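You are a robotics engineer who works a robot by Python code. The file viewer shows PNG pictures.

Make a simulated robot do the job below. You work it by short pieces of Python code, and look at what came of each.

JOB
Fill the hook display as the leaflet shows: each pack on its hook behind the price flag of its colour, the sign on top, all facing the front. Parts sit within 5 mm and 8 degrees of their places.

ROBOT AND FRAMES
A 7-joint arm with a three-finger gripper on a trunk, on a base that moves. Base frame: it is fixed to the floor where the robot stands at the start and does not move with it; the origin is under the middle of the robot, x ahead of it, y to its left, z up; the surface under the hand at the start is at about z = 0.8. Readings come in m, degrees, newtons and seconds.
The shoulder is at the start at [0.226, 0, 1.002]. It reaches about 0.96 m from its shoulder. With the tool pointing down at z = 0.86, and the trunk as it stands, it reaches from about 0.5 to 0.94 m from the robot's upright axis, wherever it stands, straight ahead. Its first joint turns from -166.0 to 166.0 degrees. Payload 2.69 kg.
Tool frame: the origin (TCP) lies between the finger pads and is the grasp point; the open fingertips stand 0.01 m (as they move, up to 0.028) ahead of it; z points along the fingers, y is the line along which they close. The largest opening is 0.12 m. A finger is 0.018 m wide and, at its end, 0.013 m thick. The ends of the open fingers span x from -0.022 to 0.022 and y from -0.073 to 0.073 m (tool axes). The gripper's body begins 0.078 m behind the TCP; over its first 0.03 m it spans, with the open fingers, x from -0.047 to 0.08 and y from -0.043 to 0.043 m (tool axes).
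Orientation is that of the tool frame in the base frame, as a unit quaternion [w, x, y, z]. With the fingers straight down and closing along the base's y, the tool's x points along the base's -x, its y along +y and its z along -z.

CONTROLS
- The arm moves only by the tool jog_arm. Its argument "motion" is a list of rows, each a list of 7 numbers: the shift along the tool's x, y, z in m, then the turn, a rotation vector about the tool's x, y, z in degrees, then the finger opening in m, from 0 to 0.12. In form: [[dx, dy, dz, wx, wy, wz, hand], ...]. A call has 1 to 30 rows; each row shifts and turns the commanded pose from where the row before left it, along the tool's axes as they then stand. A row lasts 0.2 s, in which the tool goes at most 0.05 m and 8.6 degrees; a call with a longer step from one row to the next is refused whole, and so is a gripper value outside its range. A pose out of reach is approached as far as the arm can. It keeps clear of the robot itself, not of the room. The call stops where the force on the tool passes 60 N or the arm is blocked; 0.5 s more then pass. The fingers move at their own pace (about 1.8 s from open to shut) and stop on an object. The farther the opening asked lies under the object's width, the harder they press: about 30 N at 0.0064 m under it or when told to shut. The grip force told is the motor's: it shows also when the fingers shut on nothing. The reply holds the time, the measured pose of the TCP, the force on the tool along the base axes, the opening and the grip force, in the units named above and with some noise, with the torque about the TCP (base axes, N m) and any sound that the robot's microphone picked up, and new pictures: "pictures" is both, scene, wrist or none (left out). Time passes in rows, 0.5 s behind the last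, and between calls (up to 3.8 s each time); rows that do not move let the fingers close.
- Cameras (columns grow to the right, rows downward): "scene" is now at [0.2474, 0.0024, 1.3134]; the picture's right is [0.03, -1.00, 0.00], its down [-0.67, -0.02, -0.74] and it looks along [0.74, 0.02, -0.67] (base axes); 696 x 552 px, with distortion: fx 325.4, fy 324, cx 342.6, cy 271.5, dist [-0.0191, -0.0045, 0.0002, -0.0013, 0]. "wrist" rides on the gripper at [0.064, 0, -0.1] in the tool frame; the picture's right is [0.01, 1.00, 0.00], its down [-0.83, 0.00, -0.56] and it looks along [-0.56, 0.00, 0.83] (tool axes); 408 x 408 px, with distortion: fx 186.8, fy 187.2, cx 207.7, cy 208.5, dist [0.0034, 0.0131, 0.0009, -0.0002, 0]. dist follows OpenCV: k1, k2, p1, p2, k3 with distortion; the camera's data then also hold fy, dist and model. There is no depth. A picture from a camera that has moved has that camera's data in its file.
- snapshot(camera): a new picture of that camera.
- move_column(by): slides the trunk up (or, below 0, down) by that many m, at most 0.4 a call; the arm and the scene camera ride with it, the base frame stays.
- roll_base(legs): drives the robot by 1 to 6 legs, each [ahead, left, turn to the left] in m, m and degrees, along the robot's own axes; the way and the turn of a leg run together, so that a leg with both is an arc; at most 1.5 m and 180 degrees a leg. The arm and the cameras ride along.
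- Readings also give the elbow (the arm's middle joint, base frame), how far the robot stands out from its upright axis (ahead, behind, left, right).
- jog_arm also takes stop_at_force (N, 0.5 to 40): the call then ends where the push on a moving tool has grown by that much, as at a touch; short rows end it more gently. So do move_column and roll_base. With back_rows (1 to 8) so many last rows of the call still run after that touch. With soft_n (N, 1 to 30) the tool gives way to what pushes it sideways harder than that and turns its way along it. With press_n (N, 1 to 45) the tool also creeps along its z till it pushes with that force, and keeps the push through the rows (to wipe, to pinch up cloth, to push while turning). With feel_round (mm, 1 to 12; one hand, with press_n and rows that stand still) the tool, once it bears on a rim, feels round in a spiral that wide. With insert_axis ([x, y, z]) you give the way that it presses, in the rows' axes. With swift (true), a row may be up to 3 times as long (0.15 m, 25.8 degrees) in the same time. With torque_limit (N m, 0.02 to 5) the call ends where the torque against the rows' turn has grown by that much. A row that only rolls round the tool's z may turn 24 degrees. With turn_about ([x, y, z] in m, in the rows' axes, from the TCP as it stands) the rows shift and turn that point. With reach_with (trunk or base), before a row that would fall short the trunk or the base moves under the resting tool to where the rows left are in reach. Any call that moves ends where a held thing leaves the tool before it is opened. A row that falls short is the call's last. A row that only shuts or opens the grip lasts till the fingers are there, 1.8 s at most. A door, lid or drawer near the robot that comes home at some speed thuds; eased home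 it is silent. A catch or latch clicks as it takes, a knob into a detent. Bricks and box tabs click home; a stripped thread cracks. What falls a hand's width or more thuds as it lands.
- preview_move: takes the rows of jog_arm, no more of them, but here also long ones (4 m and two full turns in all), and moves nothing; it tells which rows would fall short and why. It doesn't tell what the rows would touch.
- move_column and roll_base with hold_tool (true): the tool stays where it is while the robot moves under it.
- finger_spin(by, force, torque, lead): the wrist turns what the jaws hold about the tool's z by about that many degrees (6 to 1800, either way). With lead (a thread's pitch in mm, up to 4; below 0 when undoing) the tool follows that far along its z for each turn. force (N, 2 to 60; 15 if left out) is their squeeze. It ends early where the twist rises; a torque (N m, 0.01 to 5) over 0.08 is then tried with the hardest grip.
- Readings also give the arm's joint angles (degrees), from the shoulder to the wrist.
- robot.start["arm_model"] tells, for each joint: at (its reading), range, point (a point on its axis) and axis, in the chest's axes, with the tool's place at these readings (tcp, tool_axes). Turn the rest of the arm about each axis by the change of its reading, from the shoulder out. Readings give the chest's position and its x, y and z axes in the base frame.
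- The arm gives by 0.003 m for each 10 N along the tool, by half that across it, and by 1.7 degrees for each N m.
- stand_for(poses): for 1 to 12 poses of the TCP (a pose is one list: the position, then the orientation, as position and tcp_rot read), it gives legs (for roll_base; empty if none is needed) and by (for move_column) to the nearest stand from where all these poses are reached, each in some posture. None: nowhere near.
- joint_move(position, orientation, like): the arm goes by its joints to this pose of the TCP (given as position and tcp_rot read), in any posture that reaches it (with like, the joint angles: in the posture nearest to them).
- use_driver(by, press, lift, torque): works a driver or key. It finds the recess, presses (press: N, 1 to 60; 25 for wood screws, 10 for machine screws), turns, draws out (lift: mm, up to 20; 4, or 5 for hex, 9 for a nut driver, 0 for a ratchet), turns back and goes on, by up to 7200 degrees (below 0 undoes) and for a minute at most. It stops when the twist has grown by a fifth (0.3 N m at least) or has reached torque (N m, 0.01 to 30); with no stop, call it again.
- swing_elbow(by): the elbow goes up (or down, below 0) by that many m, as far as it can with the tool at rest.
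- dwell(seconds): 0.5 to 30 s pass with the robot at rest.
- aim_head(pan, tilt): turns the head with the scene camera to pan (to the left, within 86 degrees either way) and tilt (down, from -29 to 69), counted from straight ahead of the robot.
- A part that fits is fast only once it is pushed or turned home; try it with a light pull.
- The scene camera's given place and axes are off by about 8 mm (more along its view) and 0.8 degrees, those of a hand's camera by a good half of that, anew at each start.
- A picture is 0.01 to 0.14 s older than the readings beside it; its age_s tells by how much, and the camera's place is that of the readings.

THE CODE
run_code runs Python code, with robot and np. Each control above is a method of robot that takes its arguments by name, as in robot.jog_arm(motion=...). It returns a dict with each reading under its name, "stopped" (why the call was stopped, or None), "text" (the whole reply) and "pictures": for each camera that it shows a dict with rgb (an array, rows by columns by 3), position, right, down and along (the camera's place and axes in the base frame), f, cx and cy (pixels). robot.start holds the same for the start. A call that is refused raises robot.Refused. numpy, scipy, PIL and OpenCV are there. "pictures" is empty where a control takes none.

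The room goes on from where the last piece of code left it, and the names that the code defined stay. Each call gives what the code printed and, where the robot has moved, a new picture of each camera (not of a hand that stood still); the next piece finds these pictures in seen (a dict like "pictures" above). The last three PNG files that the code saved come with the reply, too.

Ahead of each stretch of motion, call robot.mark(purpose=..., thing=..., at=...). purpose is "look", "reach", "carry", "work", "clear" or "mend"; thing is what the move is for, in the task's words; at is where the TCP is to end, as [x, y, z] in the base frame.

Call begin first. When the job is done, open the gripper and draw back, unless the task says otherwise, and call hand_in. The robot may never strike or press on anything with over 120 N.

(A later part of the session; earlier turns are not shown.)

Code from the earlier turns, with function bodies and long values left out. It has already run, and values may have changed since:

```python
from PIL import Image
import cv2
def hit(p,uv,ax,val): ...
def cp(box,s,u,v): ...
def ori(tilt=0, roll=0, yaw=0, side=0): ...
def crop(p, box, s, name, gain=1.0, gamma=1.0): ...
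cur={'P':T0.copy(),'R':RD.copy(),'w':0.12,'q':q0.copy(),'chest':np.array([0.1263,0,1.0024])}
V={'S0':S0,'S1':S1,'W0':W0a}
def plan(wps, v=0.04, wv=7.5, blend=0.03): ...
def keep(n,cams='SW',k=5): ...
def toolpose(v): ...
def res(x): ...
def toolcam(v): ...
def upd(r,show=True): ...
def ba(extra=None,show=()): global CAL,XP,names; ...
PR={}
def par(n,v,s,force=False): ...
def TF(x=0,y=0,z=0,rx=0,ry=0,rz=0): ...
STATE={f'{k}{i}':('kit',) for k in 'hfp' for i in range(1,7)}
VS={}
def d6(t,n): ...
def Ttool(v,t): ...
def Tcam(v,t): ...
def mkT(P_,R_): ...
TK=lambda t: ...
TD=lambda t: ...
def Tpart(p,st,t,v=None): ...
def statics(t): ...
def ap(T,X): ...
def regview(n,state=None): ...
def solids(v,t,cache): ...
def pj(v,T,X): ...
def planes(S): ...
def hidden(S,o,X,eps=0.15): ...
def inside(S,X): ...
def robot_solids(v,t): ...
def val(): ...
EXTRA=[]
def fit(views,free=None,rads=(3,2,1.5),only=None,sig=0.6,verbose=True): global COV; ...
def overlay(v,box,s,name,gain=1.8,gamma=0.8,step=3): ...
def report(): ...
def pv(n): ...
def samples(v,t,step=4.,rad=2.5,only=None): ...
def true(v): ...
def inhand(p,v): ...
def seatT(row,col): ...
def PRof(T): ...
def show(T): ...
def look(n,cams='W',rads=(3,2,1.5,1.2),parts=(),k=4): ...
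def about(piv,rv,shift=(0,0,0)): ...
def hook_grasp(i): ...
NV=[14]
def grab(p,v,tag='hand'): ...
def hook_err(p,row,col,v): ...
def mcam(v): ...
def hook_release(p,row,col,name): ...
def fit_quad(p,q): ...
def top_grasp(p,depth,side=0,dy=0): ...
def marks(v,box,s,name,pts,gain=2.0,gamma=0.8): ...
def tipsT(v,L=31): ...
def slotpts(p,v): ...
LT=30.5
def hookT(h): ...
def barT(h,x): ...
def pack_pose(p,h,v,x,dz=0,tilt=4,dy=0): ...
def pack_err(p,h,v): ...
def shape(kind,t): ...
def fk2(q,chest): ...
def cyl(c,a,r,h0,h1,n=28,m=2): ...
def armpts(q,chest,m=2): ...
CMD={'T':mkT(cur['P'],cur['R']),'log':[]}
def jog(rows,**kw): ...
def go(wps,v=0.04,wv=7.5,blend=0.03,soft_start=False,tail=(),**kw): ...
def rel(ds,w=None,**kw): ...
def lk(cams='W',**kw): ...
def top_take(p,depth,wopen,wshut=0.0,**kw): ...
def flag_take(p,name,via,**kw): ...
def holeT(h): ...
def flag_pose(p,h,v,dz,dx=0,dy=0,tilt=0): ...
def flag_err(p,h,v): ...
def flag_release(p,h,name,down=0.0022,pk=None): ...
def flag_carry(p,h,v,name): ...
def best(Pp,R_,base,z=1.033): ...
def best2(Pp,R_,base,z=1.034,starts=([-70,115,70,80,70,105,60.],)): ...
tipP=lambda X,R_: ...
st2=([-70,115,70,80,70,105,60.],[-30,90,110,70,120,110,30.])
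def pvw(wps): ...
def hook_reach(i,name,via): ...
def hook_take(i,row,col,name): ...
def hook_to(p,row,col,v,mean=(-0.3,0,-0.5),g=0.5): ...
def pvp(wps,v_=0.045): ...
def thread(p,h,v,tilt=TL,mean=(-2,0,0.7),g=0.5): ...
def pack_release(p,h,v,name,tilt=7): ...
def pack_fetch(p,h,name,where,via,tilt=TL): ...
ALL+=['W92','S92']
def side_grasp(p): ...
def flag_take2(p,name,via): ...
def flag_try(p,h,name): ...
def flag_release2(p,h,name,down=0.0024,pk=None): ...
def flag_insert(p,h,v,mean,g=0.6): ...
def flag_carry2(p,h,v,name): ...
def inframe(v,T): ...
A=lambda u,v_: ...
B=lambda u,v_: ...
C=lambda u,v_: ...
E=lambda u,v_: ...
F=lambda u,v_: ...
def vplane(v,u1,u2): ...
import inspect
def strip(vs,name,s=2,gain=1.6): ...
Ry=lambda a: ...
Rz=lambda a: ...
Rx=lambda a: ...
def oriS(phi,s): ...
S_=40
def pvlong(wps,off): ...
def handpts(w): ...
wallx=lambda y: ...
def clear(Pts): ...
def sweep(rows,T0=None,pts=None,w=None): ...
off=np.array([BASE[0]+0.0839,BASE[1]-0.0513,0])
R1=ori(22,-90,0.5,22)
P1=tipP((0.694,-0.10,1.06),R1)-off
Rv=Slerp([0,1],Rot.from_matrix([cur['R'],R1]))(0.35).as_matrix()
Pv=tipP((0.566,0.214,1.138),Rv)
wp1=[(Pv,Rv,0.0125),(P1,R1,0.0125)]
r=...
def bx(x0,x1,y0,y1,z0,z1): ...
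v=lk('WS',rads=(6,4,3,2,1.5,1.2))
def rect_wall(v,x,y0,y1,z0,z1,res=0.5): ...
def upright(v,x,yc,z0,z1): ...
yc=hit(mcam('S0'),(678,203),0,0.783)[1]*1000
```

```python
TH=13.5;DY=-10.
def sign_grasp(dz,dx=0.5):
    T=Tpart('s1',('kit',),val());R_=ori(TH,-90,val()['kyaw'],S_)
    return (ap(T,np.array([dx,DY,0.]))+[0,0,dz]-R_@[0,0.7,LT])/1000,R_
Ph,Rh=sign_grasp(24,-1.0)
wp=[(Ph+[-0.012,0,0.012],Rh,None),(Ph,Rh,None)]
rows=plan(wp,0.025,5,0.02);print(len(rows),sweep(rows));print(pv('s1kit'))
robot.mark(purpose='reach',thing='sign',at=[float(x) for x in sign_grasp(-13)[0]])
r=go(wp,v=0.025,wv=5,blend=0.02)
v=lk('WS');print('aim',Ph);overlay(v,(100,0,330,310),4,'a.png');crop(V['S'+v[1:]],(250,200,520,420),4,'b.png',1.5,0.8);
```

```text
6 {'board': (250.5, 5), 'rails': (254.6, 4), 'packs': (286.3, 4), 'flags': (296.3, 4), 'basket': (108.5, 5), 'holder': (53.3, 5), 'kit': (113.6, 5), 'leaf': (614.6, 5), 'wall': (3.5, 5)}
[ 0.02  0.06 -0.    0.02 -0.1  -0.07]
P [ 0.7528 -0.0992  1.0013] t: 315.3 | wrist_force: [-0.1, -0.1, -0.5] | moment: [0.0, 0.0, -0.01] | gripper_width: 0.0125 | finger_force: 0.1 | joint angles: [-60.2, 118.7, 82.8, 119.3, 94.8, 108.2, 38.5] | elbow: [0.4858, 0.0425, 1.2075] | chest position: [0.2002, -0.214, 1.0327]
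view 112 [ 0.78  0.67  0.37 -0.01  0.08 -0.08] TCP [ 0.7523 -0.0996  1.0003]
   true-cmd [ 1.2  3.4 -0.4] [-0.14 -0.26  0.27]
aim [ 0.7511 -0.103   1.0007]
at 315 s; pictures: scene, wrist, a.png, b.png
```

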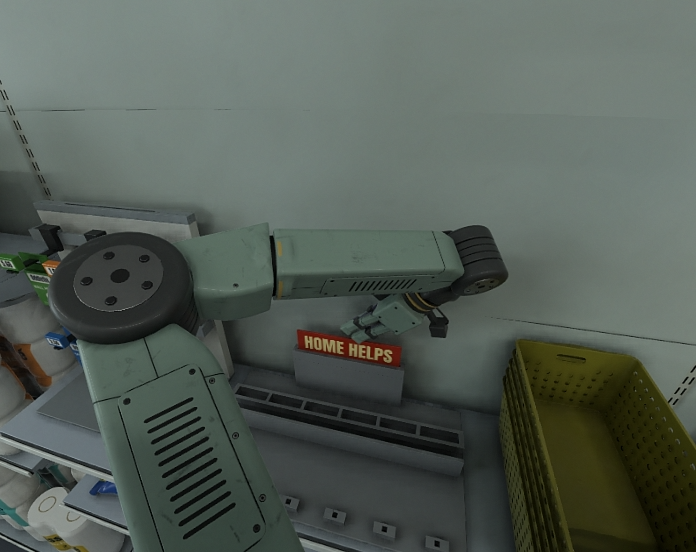

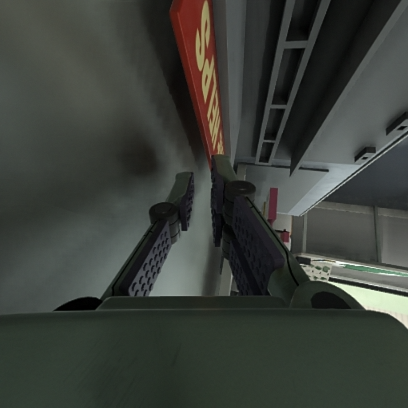

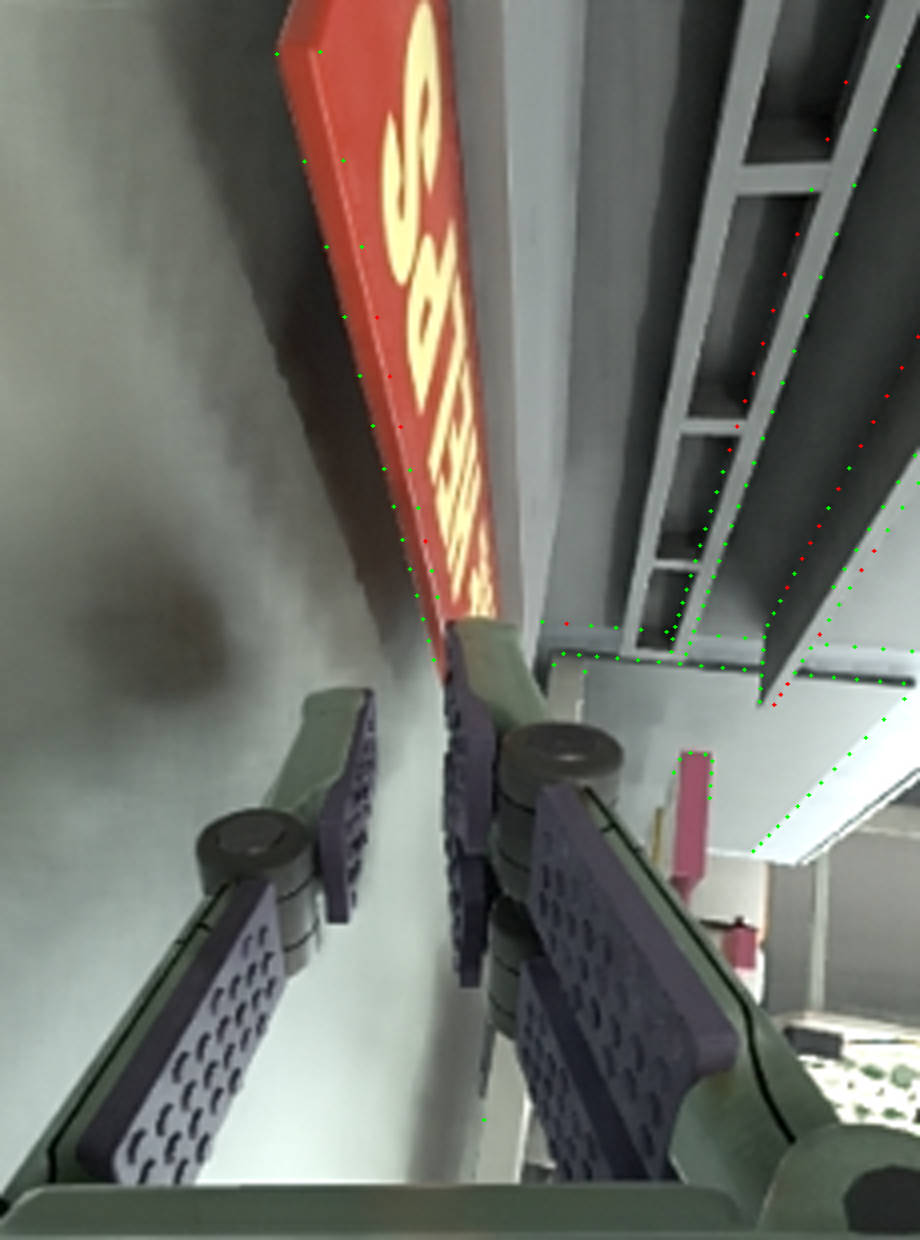

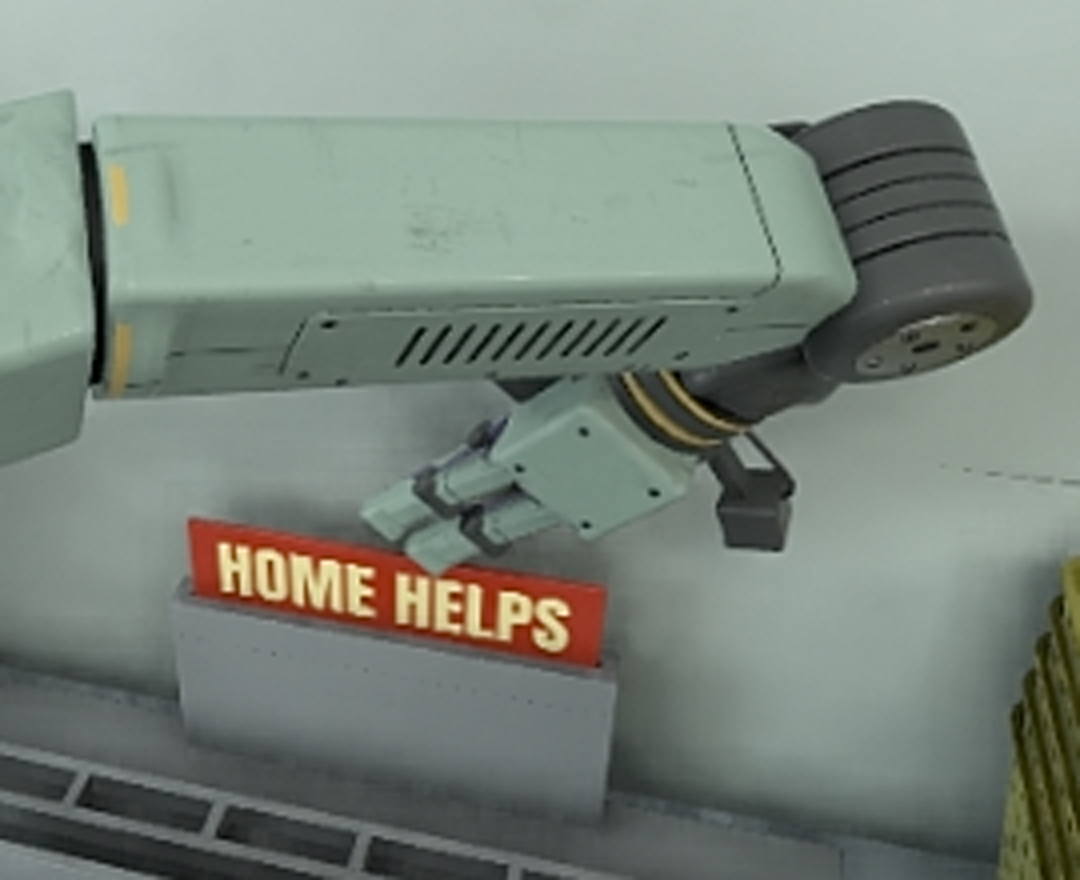

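```python
DY=-9.
Pg,Rg=sign_grasp(-13.5,0.2)
r=go([(Pg,Rg,None)],v=0.008,stop_at_force=4)
v=lk('WS',parts=());print('aim',Pg)
Tl=mkT(cur['P'],cur['R']);print('tip in sign frame',ap(np.linalg.inv(Tpart('s1',('kit',),val()))@Tl,np.array([0,0.7,LT])),{k:round(x,1) for k,x in clear(ap(Tl,handpts(0.0125))).items()})
overlay(v,(100,0,330,310),4,'a.png');crop(V['S'+v[1:]],(280,280,470,400),6,'b.png',1.5,0.8);
```

```text
P [ 0.7517 -0.1036  0.9636] t: 317.3 | wrist_force: [-0.4, -0.2, 0.2] | moment: [-0.01, -0.02, 0.0] | gripper_width: 0.0125 | finger_force: 0.0 | joint angles: [-58.9, 116.5, 87.1, 121.6, 97.4, 106.3, 35.5] | elbow: [0.4922, 0.0424, 1.1946] | chest position: [0.2002, -0.214, 1.0327]
view 113 [-0.61  0.13  0.59  0.09 -0.03  0.04] TCP [ 0.7519 -0.1027  0.9636]
   true-cmd [1.  2.6 0.1] [-0.14 -0.09 -0.16]
aim [ 0.7523 -0.102   0.9632]
tip in sign frame [ -0.1528  -9.7341 -13.0864] {'board': np.float64(250.1), 'rails': np.float64(254.4), 'packs': np.float64(288.1), 'flags': np.float64(297.3), 'basket': np.float64(103.1), 'holder': np.float64(17.4), 'kit': np.float64(76.6), 'leaf': np.float64(616.0), 'wall': np.float64(2.6)}
at 317 s; pictures: scene, wrist, a.png, b.png
```

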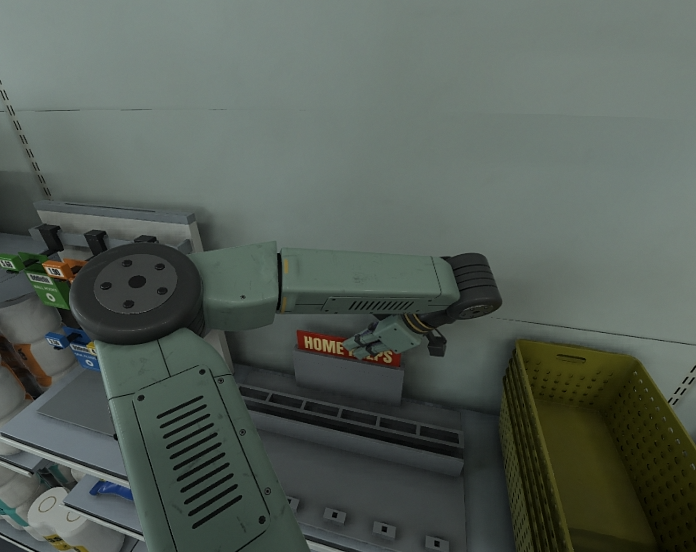

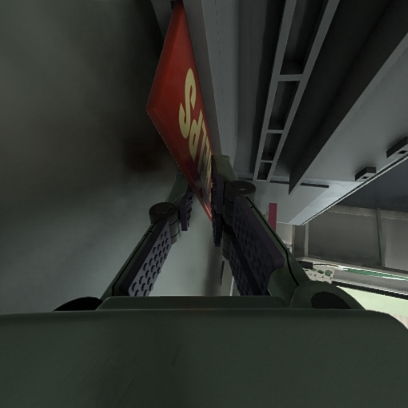

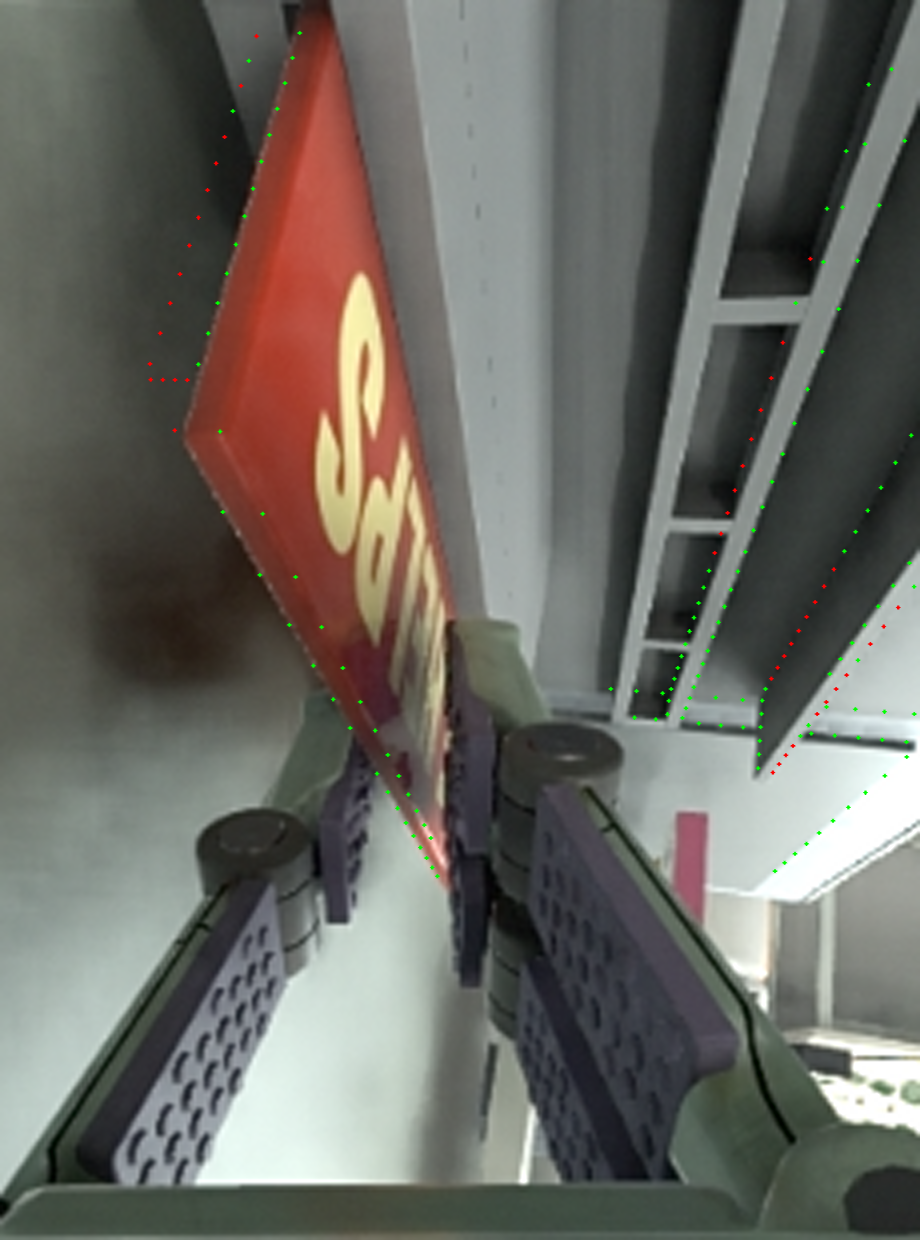

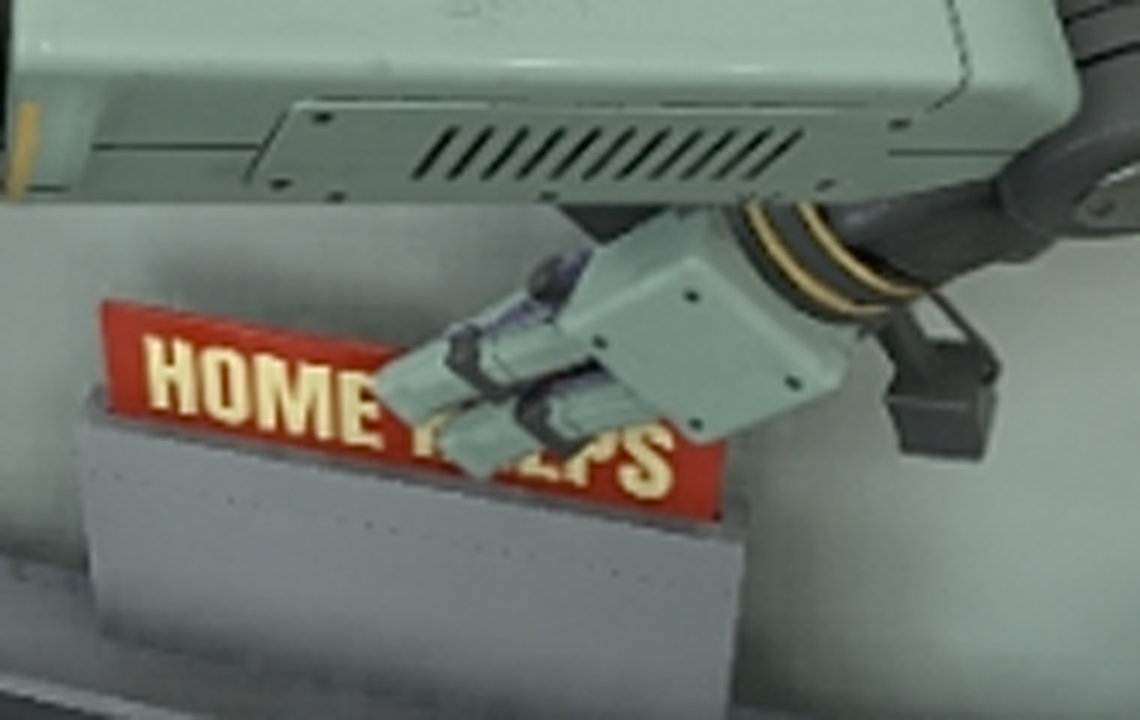

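```python
Ts=Tpart('s1',('kit',),val());ims=[];BOX={}
for sg in (-1,1):
    C=ap(Ts,np.array([-1.5,sg*100,0.]));row=[]
    for v in V:
        if v[0]!='W' or v not in VS: continue
        T=Tcam(v,val());u=pj(v,T,C);z=(C-T[:3,3])@T[:3,2]
        if z>20 and 16<u[0]<392 and 10<u[1]<290 and not hidden(robot_solids(v,val()),T[:3,3],C[None])[0] and z<300: row.append((v,np.round(u),round(z)))
    print(sg,row)
def cornerview(vs,C,name,h=16,s=10):
    ims=[]
    for v in vs:
        u=np.round(pj(v,Tcam(v,val()),C)).astype(int);x0=max(u[0]-h,0);y0=max(u[1]-h,0);BOX[v]=(x0,y0,x0+2*h,y0+2*h);ims.append(marks(v,BOX[v],s,None,[C],1.8))
    Image.fromarray(np.hstack(ims)).save(name)
cornerview(['W87','W88','W111','W112','W113'],ap(Ts,np.array([-1.5,-100,0.])),'a.png');print(BOX)
```

```text
-1 [('W24', array([118., 211.]), 132), ('W25', array([102., 239.]), 110), ('W26', array([126., 204.]), 143), ('W87', array([77., 79.]), 88), ('W88', array([32., 82.]), 69), ('W111', array([168.,  22.]), 160), ('W113', array([146.,  94.]), 56)]
1 [('W2', array([ 66., 261.]), 227), ('W73', array([361.,  69.]), 275), ('W74', array([370.,  73.]), 258), ('W75', array([357.,  72.]), 279), ('W82', array([109., 186.]), 116), ('W83', array([ 86., 202.]), 97), ('W107', array([354.,  80.]), 283), ('W108', array([365.,  79.]), 267), ('W109', array([364.,  78.]), 269), ('W110', array([348.,  78.]), 298)]
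{'W87': (np.int64(61), np.int64(63), np.int64(93), np.int64(95)), 'W88': (np.int64(16), np.int64(66), np.int64(48), np.int64(98)), 'W111': (np.int64(152), np.int64(6), np.int64(184), np.int64(38)), 'W112': (np.int64(158), 0, np.int64(190), 32), 'W113': (np.int64(130), np.int64(78), np.int64(162), np.int64(110))}
at 317 s; pictures: a.png
```

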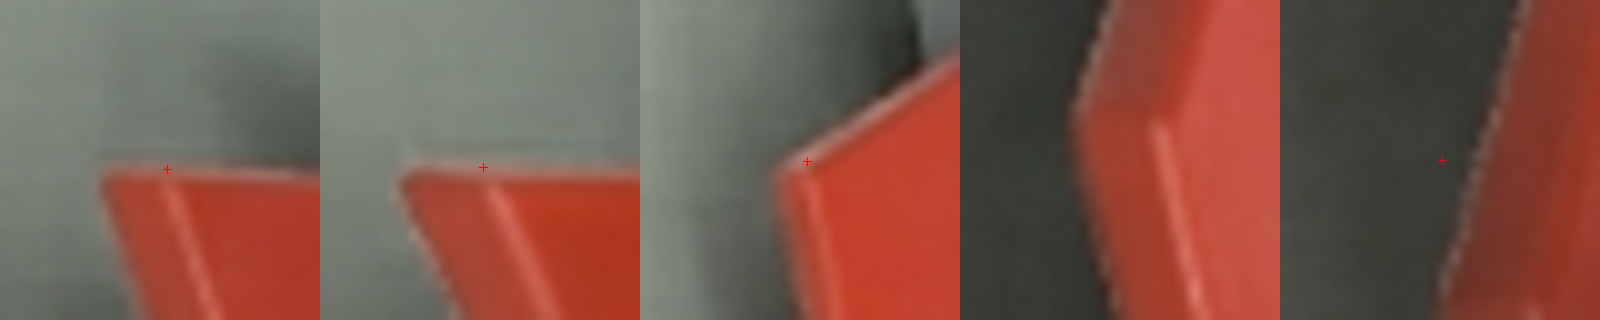

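```python
print(len(ALL),ALL[-5:] if not callable(ALL) else ALL,len(EXTRA));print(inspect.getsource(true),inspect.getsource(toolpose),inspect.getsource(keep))
import copy;PRsave=copy.deepcopy(PR)
par('st',3.0,0.3,True)
obsC={'W112':(158+19.6,10.8),'W113':cp((100,0),4,219,429)}
for v in ('W111','W112','W113'):
    for i in range(6): PR[f'{v}.{i}'][2]=3 if i<3 else 0.3
fC=lambda t:[(pj(v,Tcam(v,t),ap(Tpart('s1',('kit',),t),np.array([-t['st']/2,-t['sw']/2,0.])))-uv)/1.0 for v,uv in obsC.items()]
EXTRA.append(fC)
vs=['W111','W112','W113'];fit(vs,free=lambda n:n.split('.')[0] in vs,rads=(8,6,4,3,2,1.5));EXTRA.remove(fC)
fit(vs,free=lambda n:n.split('.')[0] in vs,rads=(2,1.5,1.2))
for v in vs: print(v,pv(v),np.round(Ttool(v,val())[:3,3]-V[v]['Tt'][:3,3],1),np.round([COV[f'{v}.{i}'] for i in range(6)],2))
overlay('W113',(100,0,408,310),4,'a.png');overlay('W112',(100,0,408,310),4,'b.png');
```

```text
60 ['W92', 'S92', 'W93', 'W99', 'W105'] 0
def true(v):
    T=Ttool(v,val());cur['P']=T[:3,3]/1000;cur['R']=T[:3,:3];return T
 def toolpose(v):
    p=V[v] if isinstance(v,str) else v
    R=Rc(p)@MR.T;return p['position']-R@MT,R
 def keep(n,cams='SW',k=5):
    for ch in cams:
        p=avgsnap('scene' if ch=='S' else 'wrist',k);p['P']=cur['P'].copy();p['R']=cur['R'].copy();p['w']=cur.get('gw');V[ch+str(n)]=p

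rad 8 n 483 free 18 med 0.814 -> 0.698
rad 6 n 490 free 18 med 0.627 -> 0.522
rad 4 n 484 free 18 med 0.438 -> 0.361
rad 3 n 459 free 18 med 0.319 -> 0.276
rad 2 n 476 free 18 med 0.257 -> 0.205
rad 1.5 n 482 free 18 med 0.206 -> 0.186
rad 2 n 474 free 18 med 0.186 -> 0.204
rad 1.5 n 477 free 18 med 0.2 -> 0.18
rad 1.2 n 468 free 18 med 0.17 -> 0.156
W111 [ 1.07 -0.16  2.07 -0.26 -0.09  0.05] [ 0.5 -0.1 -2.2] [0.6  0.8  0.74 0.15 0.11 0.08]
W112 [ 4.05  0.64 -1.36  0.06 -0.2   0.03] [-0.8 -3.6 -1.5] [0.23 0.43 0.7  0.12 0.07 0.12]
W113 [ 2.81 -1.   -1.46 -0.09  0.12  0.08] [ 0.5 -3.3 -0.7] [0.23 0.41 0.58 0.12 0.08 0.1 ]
at 317 s; pictures: a.png, b.png
```

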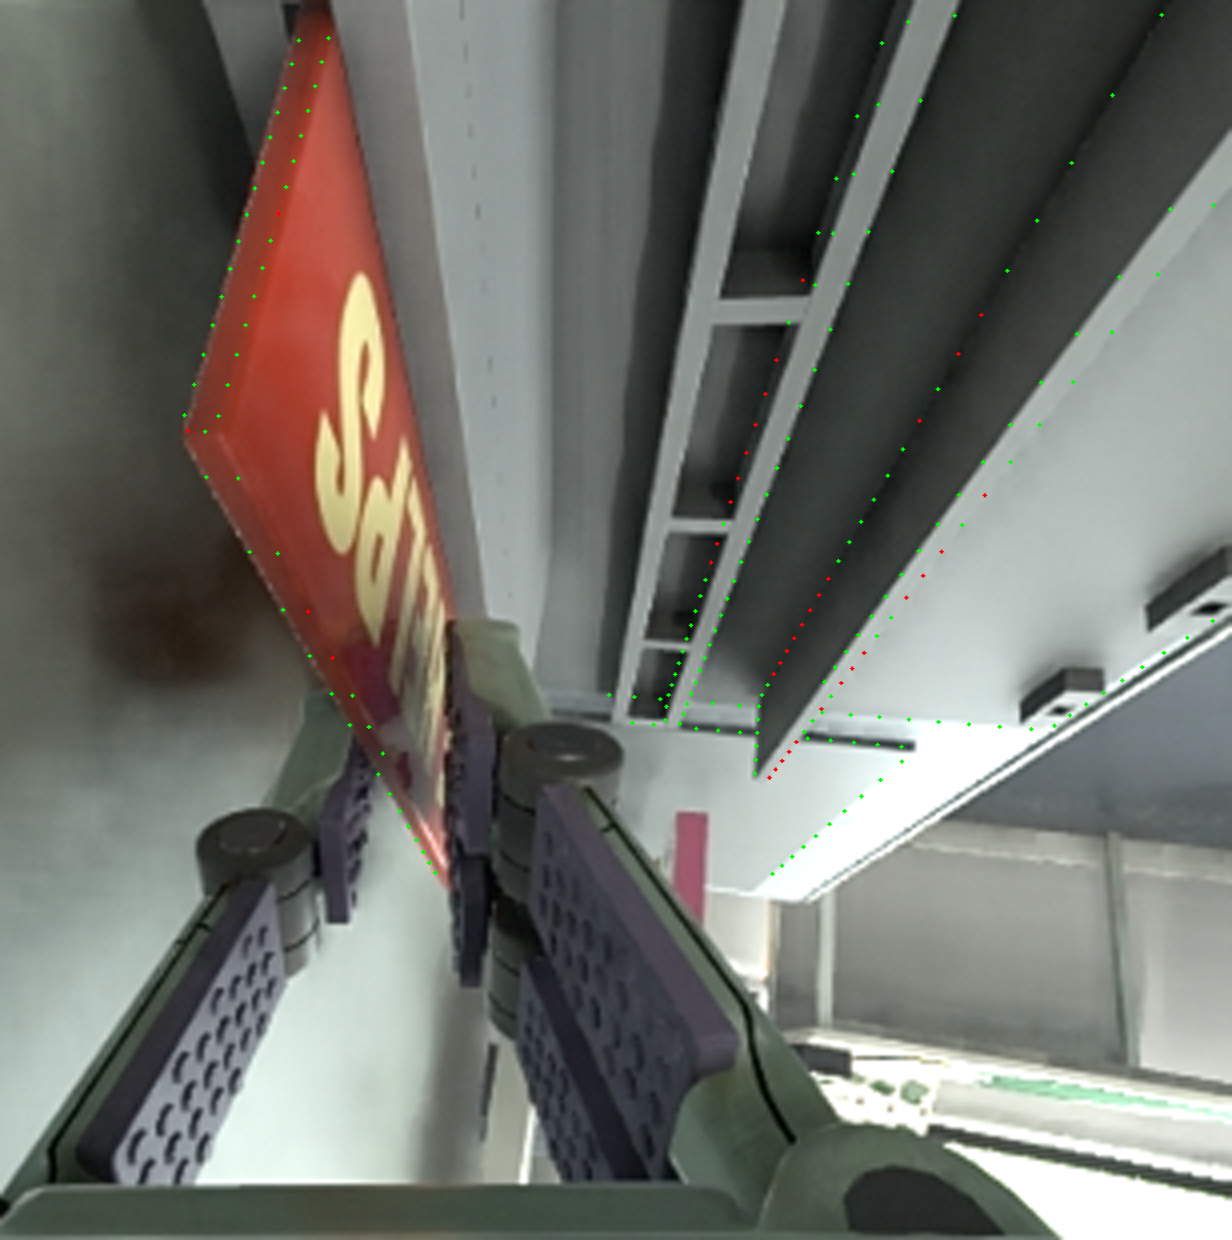

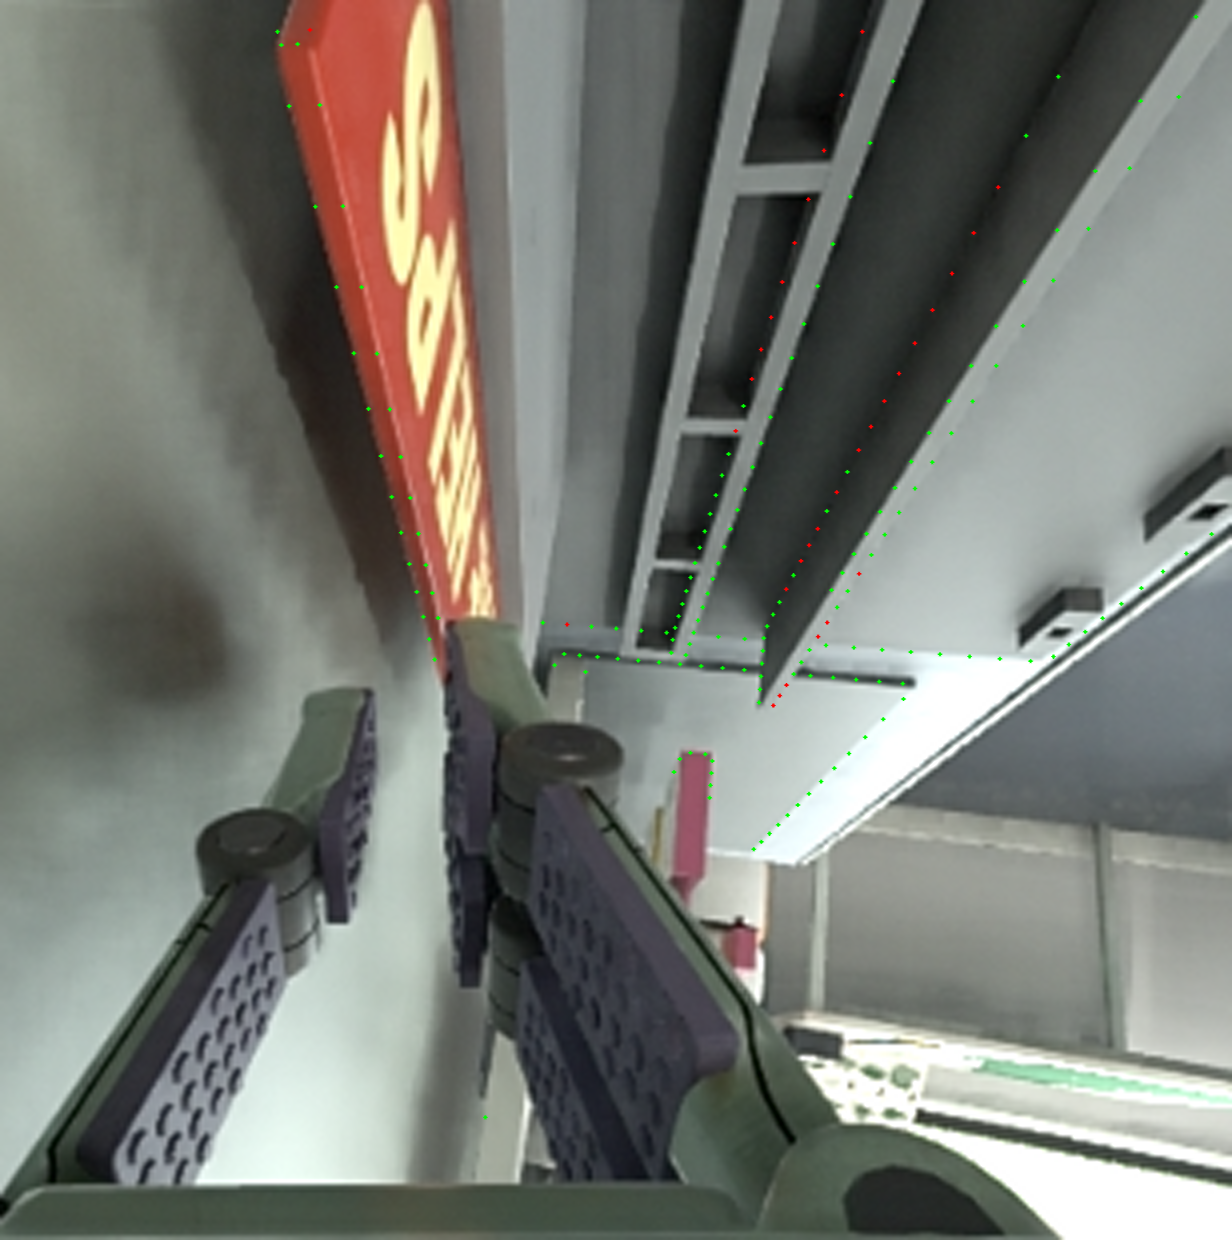

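```python
true('W113');Tl=mkT(cur['P'],cur['R']);Ts=Tpart('s1',('kit',),val());print('tip in sign',ap(np.linalg.inv(Ts)@Tl,np.array([0,0.7,LT])))
def look(n,cams='W',rads=(6,4,3,2,1.5,1.2),parts=(),k=4):
    keep(n,cams,k)
    if 'S' in cams: V[f'S{n}']['q']=cur['q'].copy();V[f'S{n}']['chest']=cur['chest'].copy()
    regview(n);vs=[c_+str(n) for c_ in cams];hs=vs+[p+st[0] for p,st in STATE.items() if st[0].startswith('hand') or p in parts]
    w_=f'W{n}';o=V[w_]['Tt'][:3,:3].T@OFFW
    for i in range(6): PR[f'{w_}.{i}']=[o[i],o[i],2.0] if i<3 else [0.,0.,0.2]
    fit(vs,free=lambda x:x.split('.')[0] in hs,rads=rads,verbose=False);true(w_);print('view',n,pv(w_),'TCP',cur['P'],'fit-reading',np.round(cur['P']*1000-V[w_]['Tt'][:3,3],1))
OFFW=np.array([0,-3.4,-1.0])
r=jog([[0,0,0,0,0,0,0.0]]*3)
NV[0]+=1;keep(NV[0],'WS',4);v=f'W{NV[0]}'
Image.fromarray(np.hstack([crop(V[x],(110,0,310,280),4,None,1.8,0.8) for x in ('W113',v)])).save('a.png');crop(V['S'+v[1:]],(280,280,470,400),6,'b.png',1.5,0.8);
```

```text
tip in sign [  0.0615 -14.0032 -13.8376]
P [ 0.7516 -0.1029  0.9642] t: 318.5 | wrist_force: [2.3, -1.7, -0.2] | mean force: [1.73, -1.04, 0.02] | moment: [-0.16, 0.08, 0.96] | gripper_width: 0.0085 | finger_force: 30.3 | joint angles: [-58.3, 116.4, 87.4, 120.6, 96.6, 106.9, 34.4] | elbow: [0.4987, 0.0389, 1.1963] | chest position: [0.2013, -0.2141, 1.0336]
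at 319 s; pictures: scene, wrist, a.png, b.png
```

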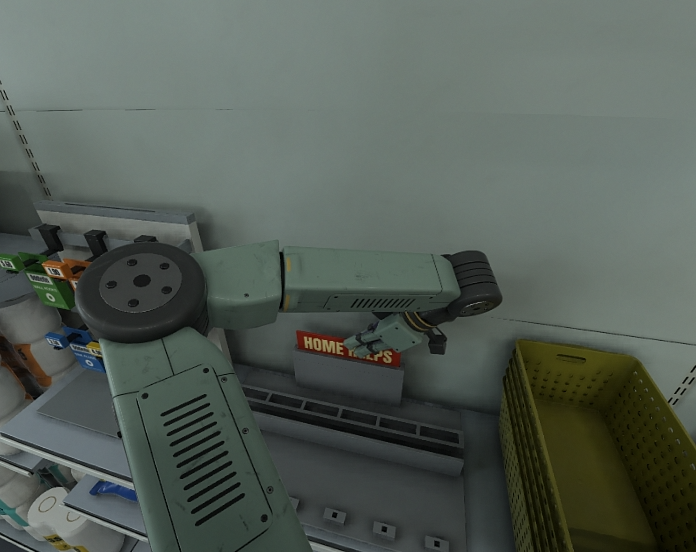

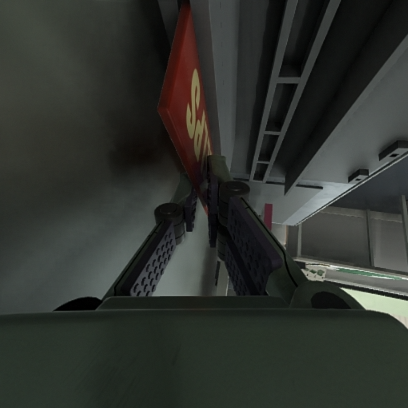

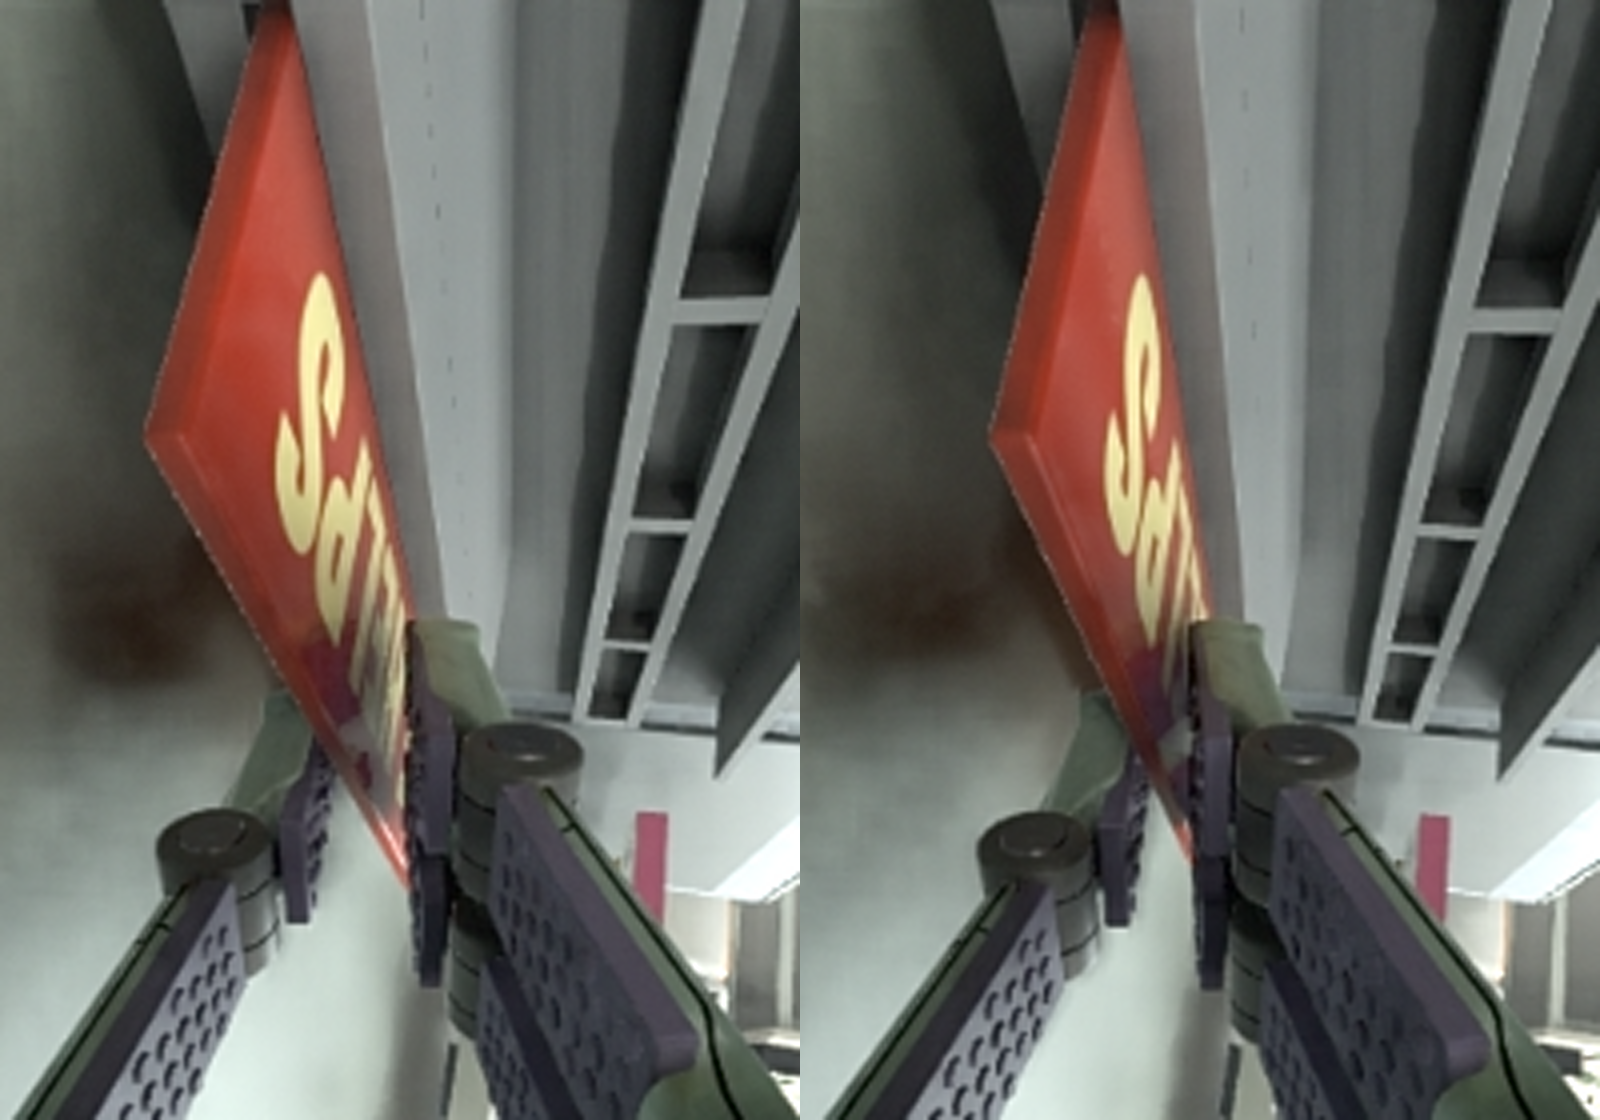

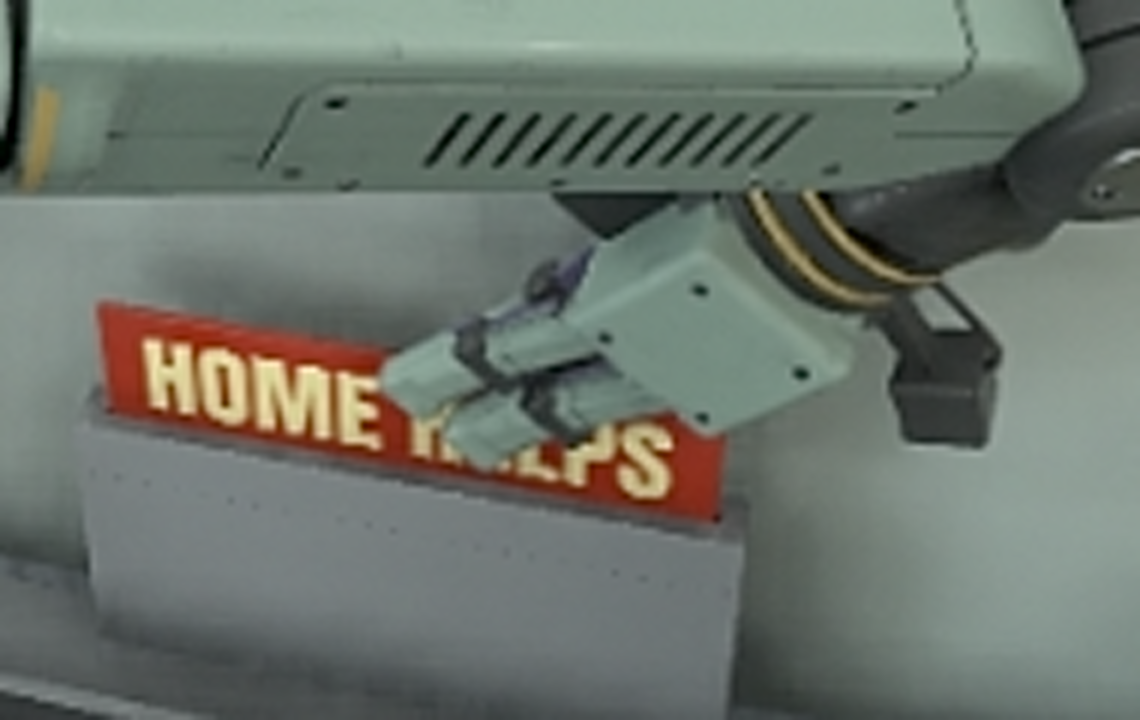

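```python
true('W113');Tl=mkT(cur['P'],cur['R']);Ts=Tpart('s1',('kit',),val())
pin=np.array([0,0.7,LT-16]);ps=ap(np.linalg.inv(Ts)@Tl,pin);print(ps);ps[0]=0
Rin=ori(0,-90,0,S_).T;Tin=np.eye(4);Tin[:3,:3]=Rin;Tin[:3,3]=pin-Rin@ps
SH=70.
def toolfor(Tsign): return PRof(Tsign@np.linalg.inv(Tin))
def signkit(x,z,phi,rx=0,y=0): return TK(val())@TF(x,y,z)@TF(ry=-phi)@TF(rx=rx)@TF(z=SH)
A1=(cur['P']+[-0.0015,0,0.005],cur['R'],None)
B=toolfor(signkit(121.3,883.85+21,13.5));C=toolfor(signkit(114,883.85+42,19));D_=toolfor(signkit(106,883.85+80,26,-3,6))
wpl=[A1,B+(None,),C+(None,)]
rows=plan(wpl,0.006,2.5,0.006);print(len(rows),sweep(rows,w=0.006))
T0=Tl.copy();T0[:3,:3]=Rz(1.6)@T0[:3,:3];print(sweep(rows,T0,w=0.006)['wall'])
spts=ap(Tin,np.array([(x,y,z) for x in (-1.5,1.5) for y in np.linspace(-100,100,9) for z in (0,-35,-SH)]))
for P_,R_ in (B,C,D_): print(P_,best2(P_,R_,(0.074,-0.215),starts=st2),{k:round(x,1) for k,x in clear(ap(mkT(P_,R_),spts)).items() if k in('wall','holder')},round(clear(ap(mkT(P_,R_),handpts(0.003)))['wall'],1))
print(robot.preview_move(motion=rows)['text'])
```

```text
[ -3.6344 -23.9519  -1.8642]
10 {'board': (254.9, 0), 'rails': (259.3, 0), 'packs': (289.9, 9), 'flags': (301.3, 9), 'basket': (99.0, 1), 'holder': (17.0, 0), 'kit': (77.5, 0), 'leaf': (620.5, 0), 'wall': (4.5, 0)}
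(2.8, 0)
[ 0.7409 -0.1073  0.9821] (5.7, array([-58., 118.,  86., 120.,  93., 109.,  27.])) {'holder': np.float64(0.0), 'wall': np.float64(19.6)} 6.2
[ 0.7263 -0.1074  1.001 ] (5.2, array([-62., 119.,  81., 125.,  94., 110.,  23.])) {'holder': np.float64(17.4), 'wall': np.float64(26.9)} 25.3
[ 0.7085 -0.0974  1.0368] (6.0, array([-70., 118.,  71., 130.,  95., 109.,  23.])) {'holder': np.float64(50.6), 'wall': np.float64(32.7)} 45.8
every row is in reach
at 319 s; pictures: scene, wrist
```

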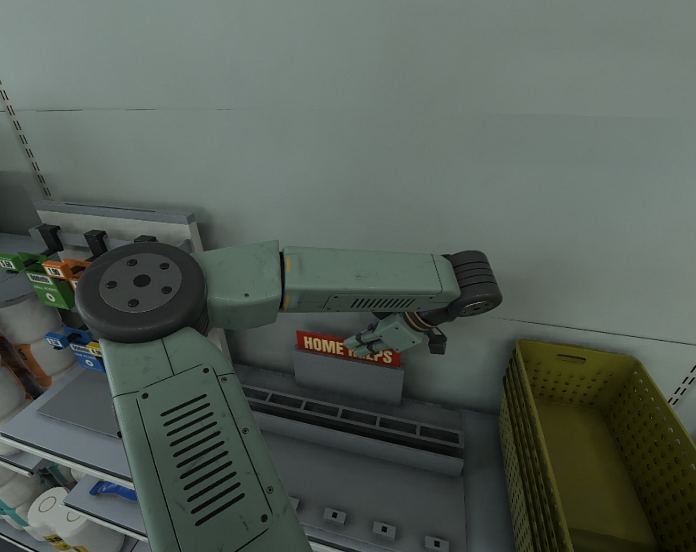

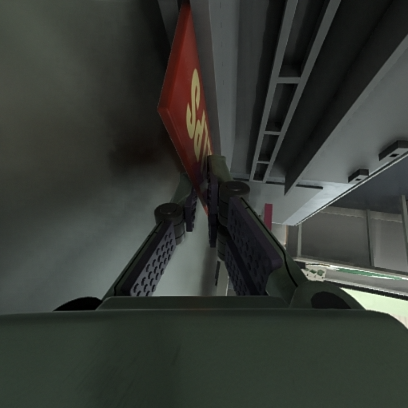

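```python
def signdisp(dx,dy,z,phi,rx=0): return TD(val())@TF(9.1+dx,dy-100,z)@TF(ry=-phi)@TF(rx=rx)@TF(0,100,SH)   # about the lower right corner
robot.mark(purpose='carry',thing='sign',at=[float(x) for x in toolfor(signdisp(0,0,1168.5,5))[0]])
r=go(wpl,v=0.006,wv=2.5,blend=0.006,stop_at_force=18)
par('sh',70,4,True);STATE['s1']=('hand',Tin)
v=lk('WS');print(pv('s1hand'))
overlay(v,(100,0,408,310),4,'a.png');overlay('S'+v[1:],(270,265,460,400),7,'b.png',1.5);
```

```text
P [ 0.728  -0.1037  1.    ] t: 321.0 | wrist_force: [0.6, 1.6, -5.9] | moment: [-0.38, 0.85, -0.06] | gripper_width: 0.0081 | finger_force: 30.2 | joint angles: [-62.1, 118.4, 80.5, 124.2, 93.5, 110.1, 24.3] | elbow: [0.4789, 0.0455, 1.2079] | chest position: [0.2016, -0.2139, 1.0333]
view 115 [ 4.54  0.18  2.56  0.18 -0.1  -0.42] TCP [ 0.7296 -0.1055  0.9955] fit-reading [ 1.6 -1.7 -4.5]
   true-cmd [ 4.7  0.6 -6.1] [-0.75  0.93  0.02]
[-2.3  -0.13 -0.26  0.17  1.46  1.  ]
at 321 s; pictures: scene, wrist, a.png, b.png
```

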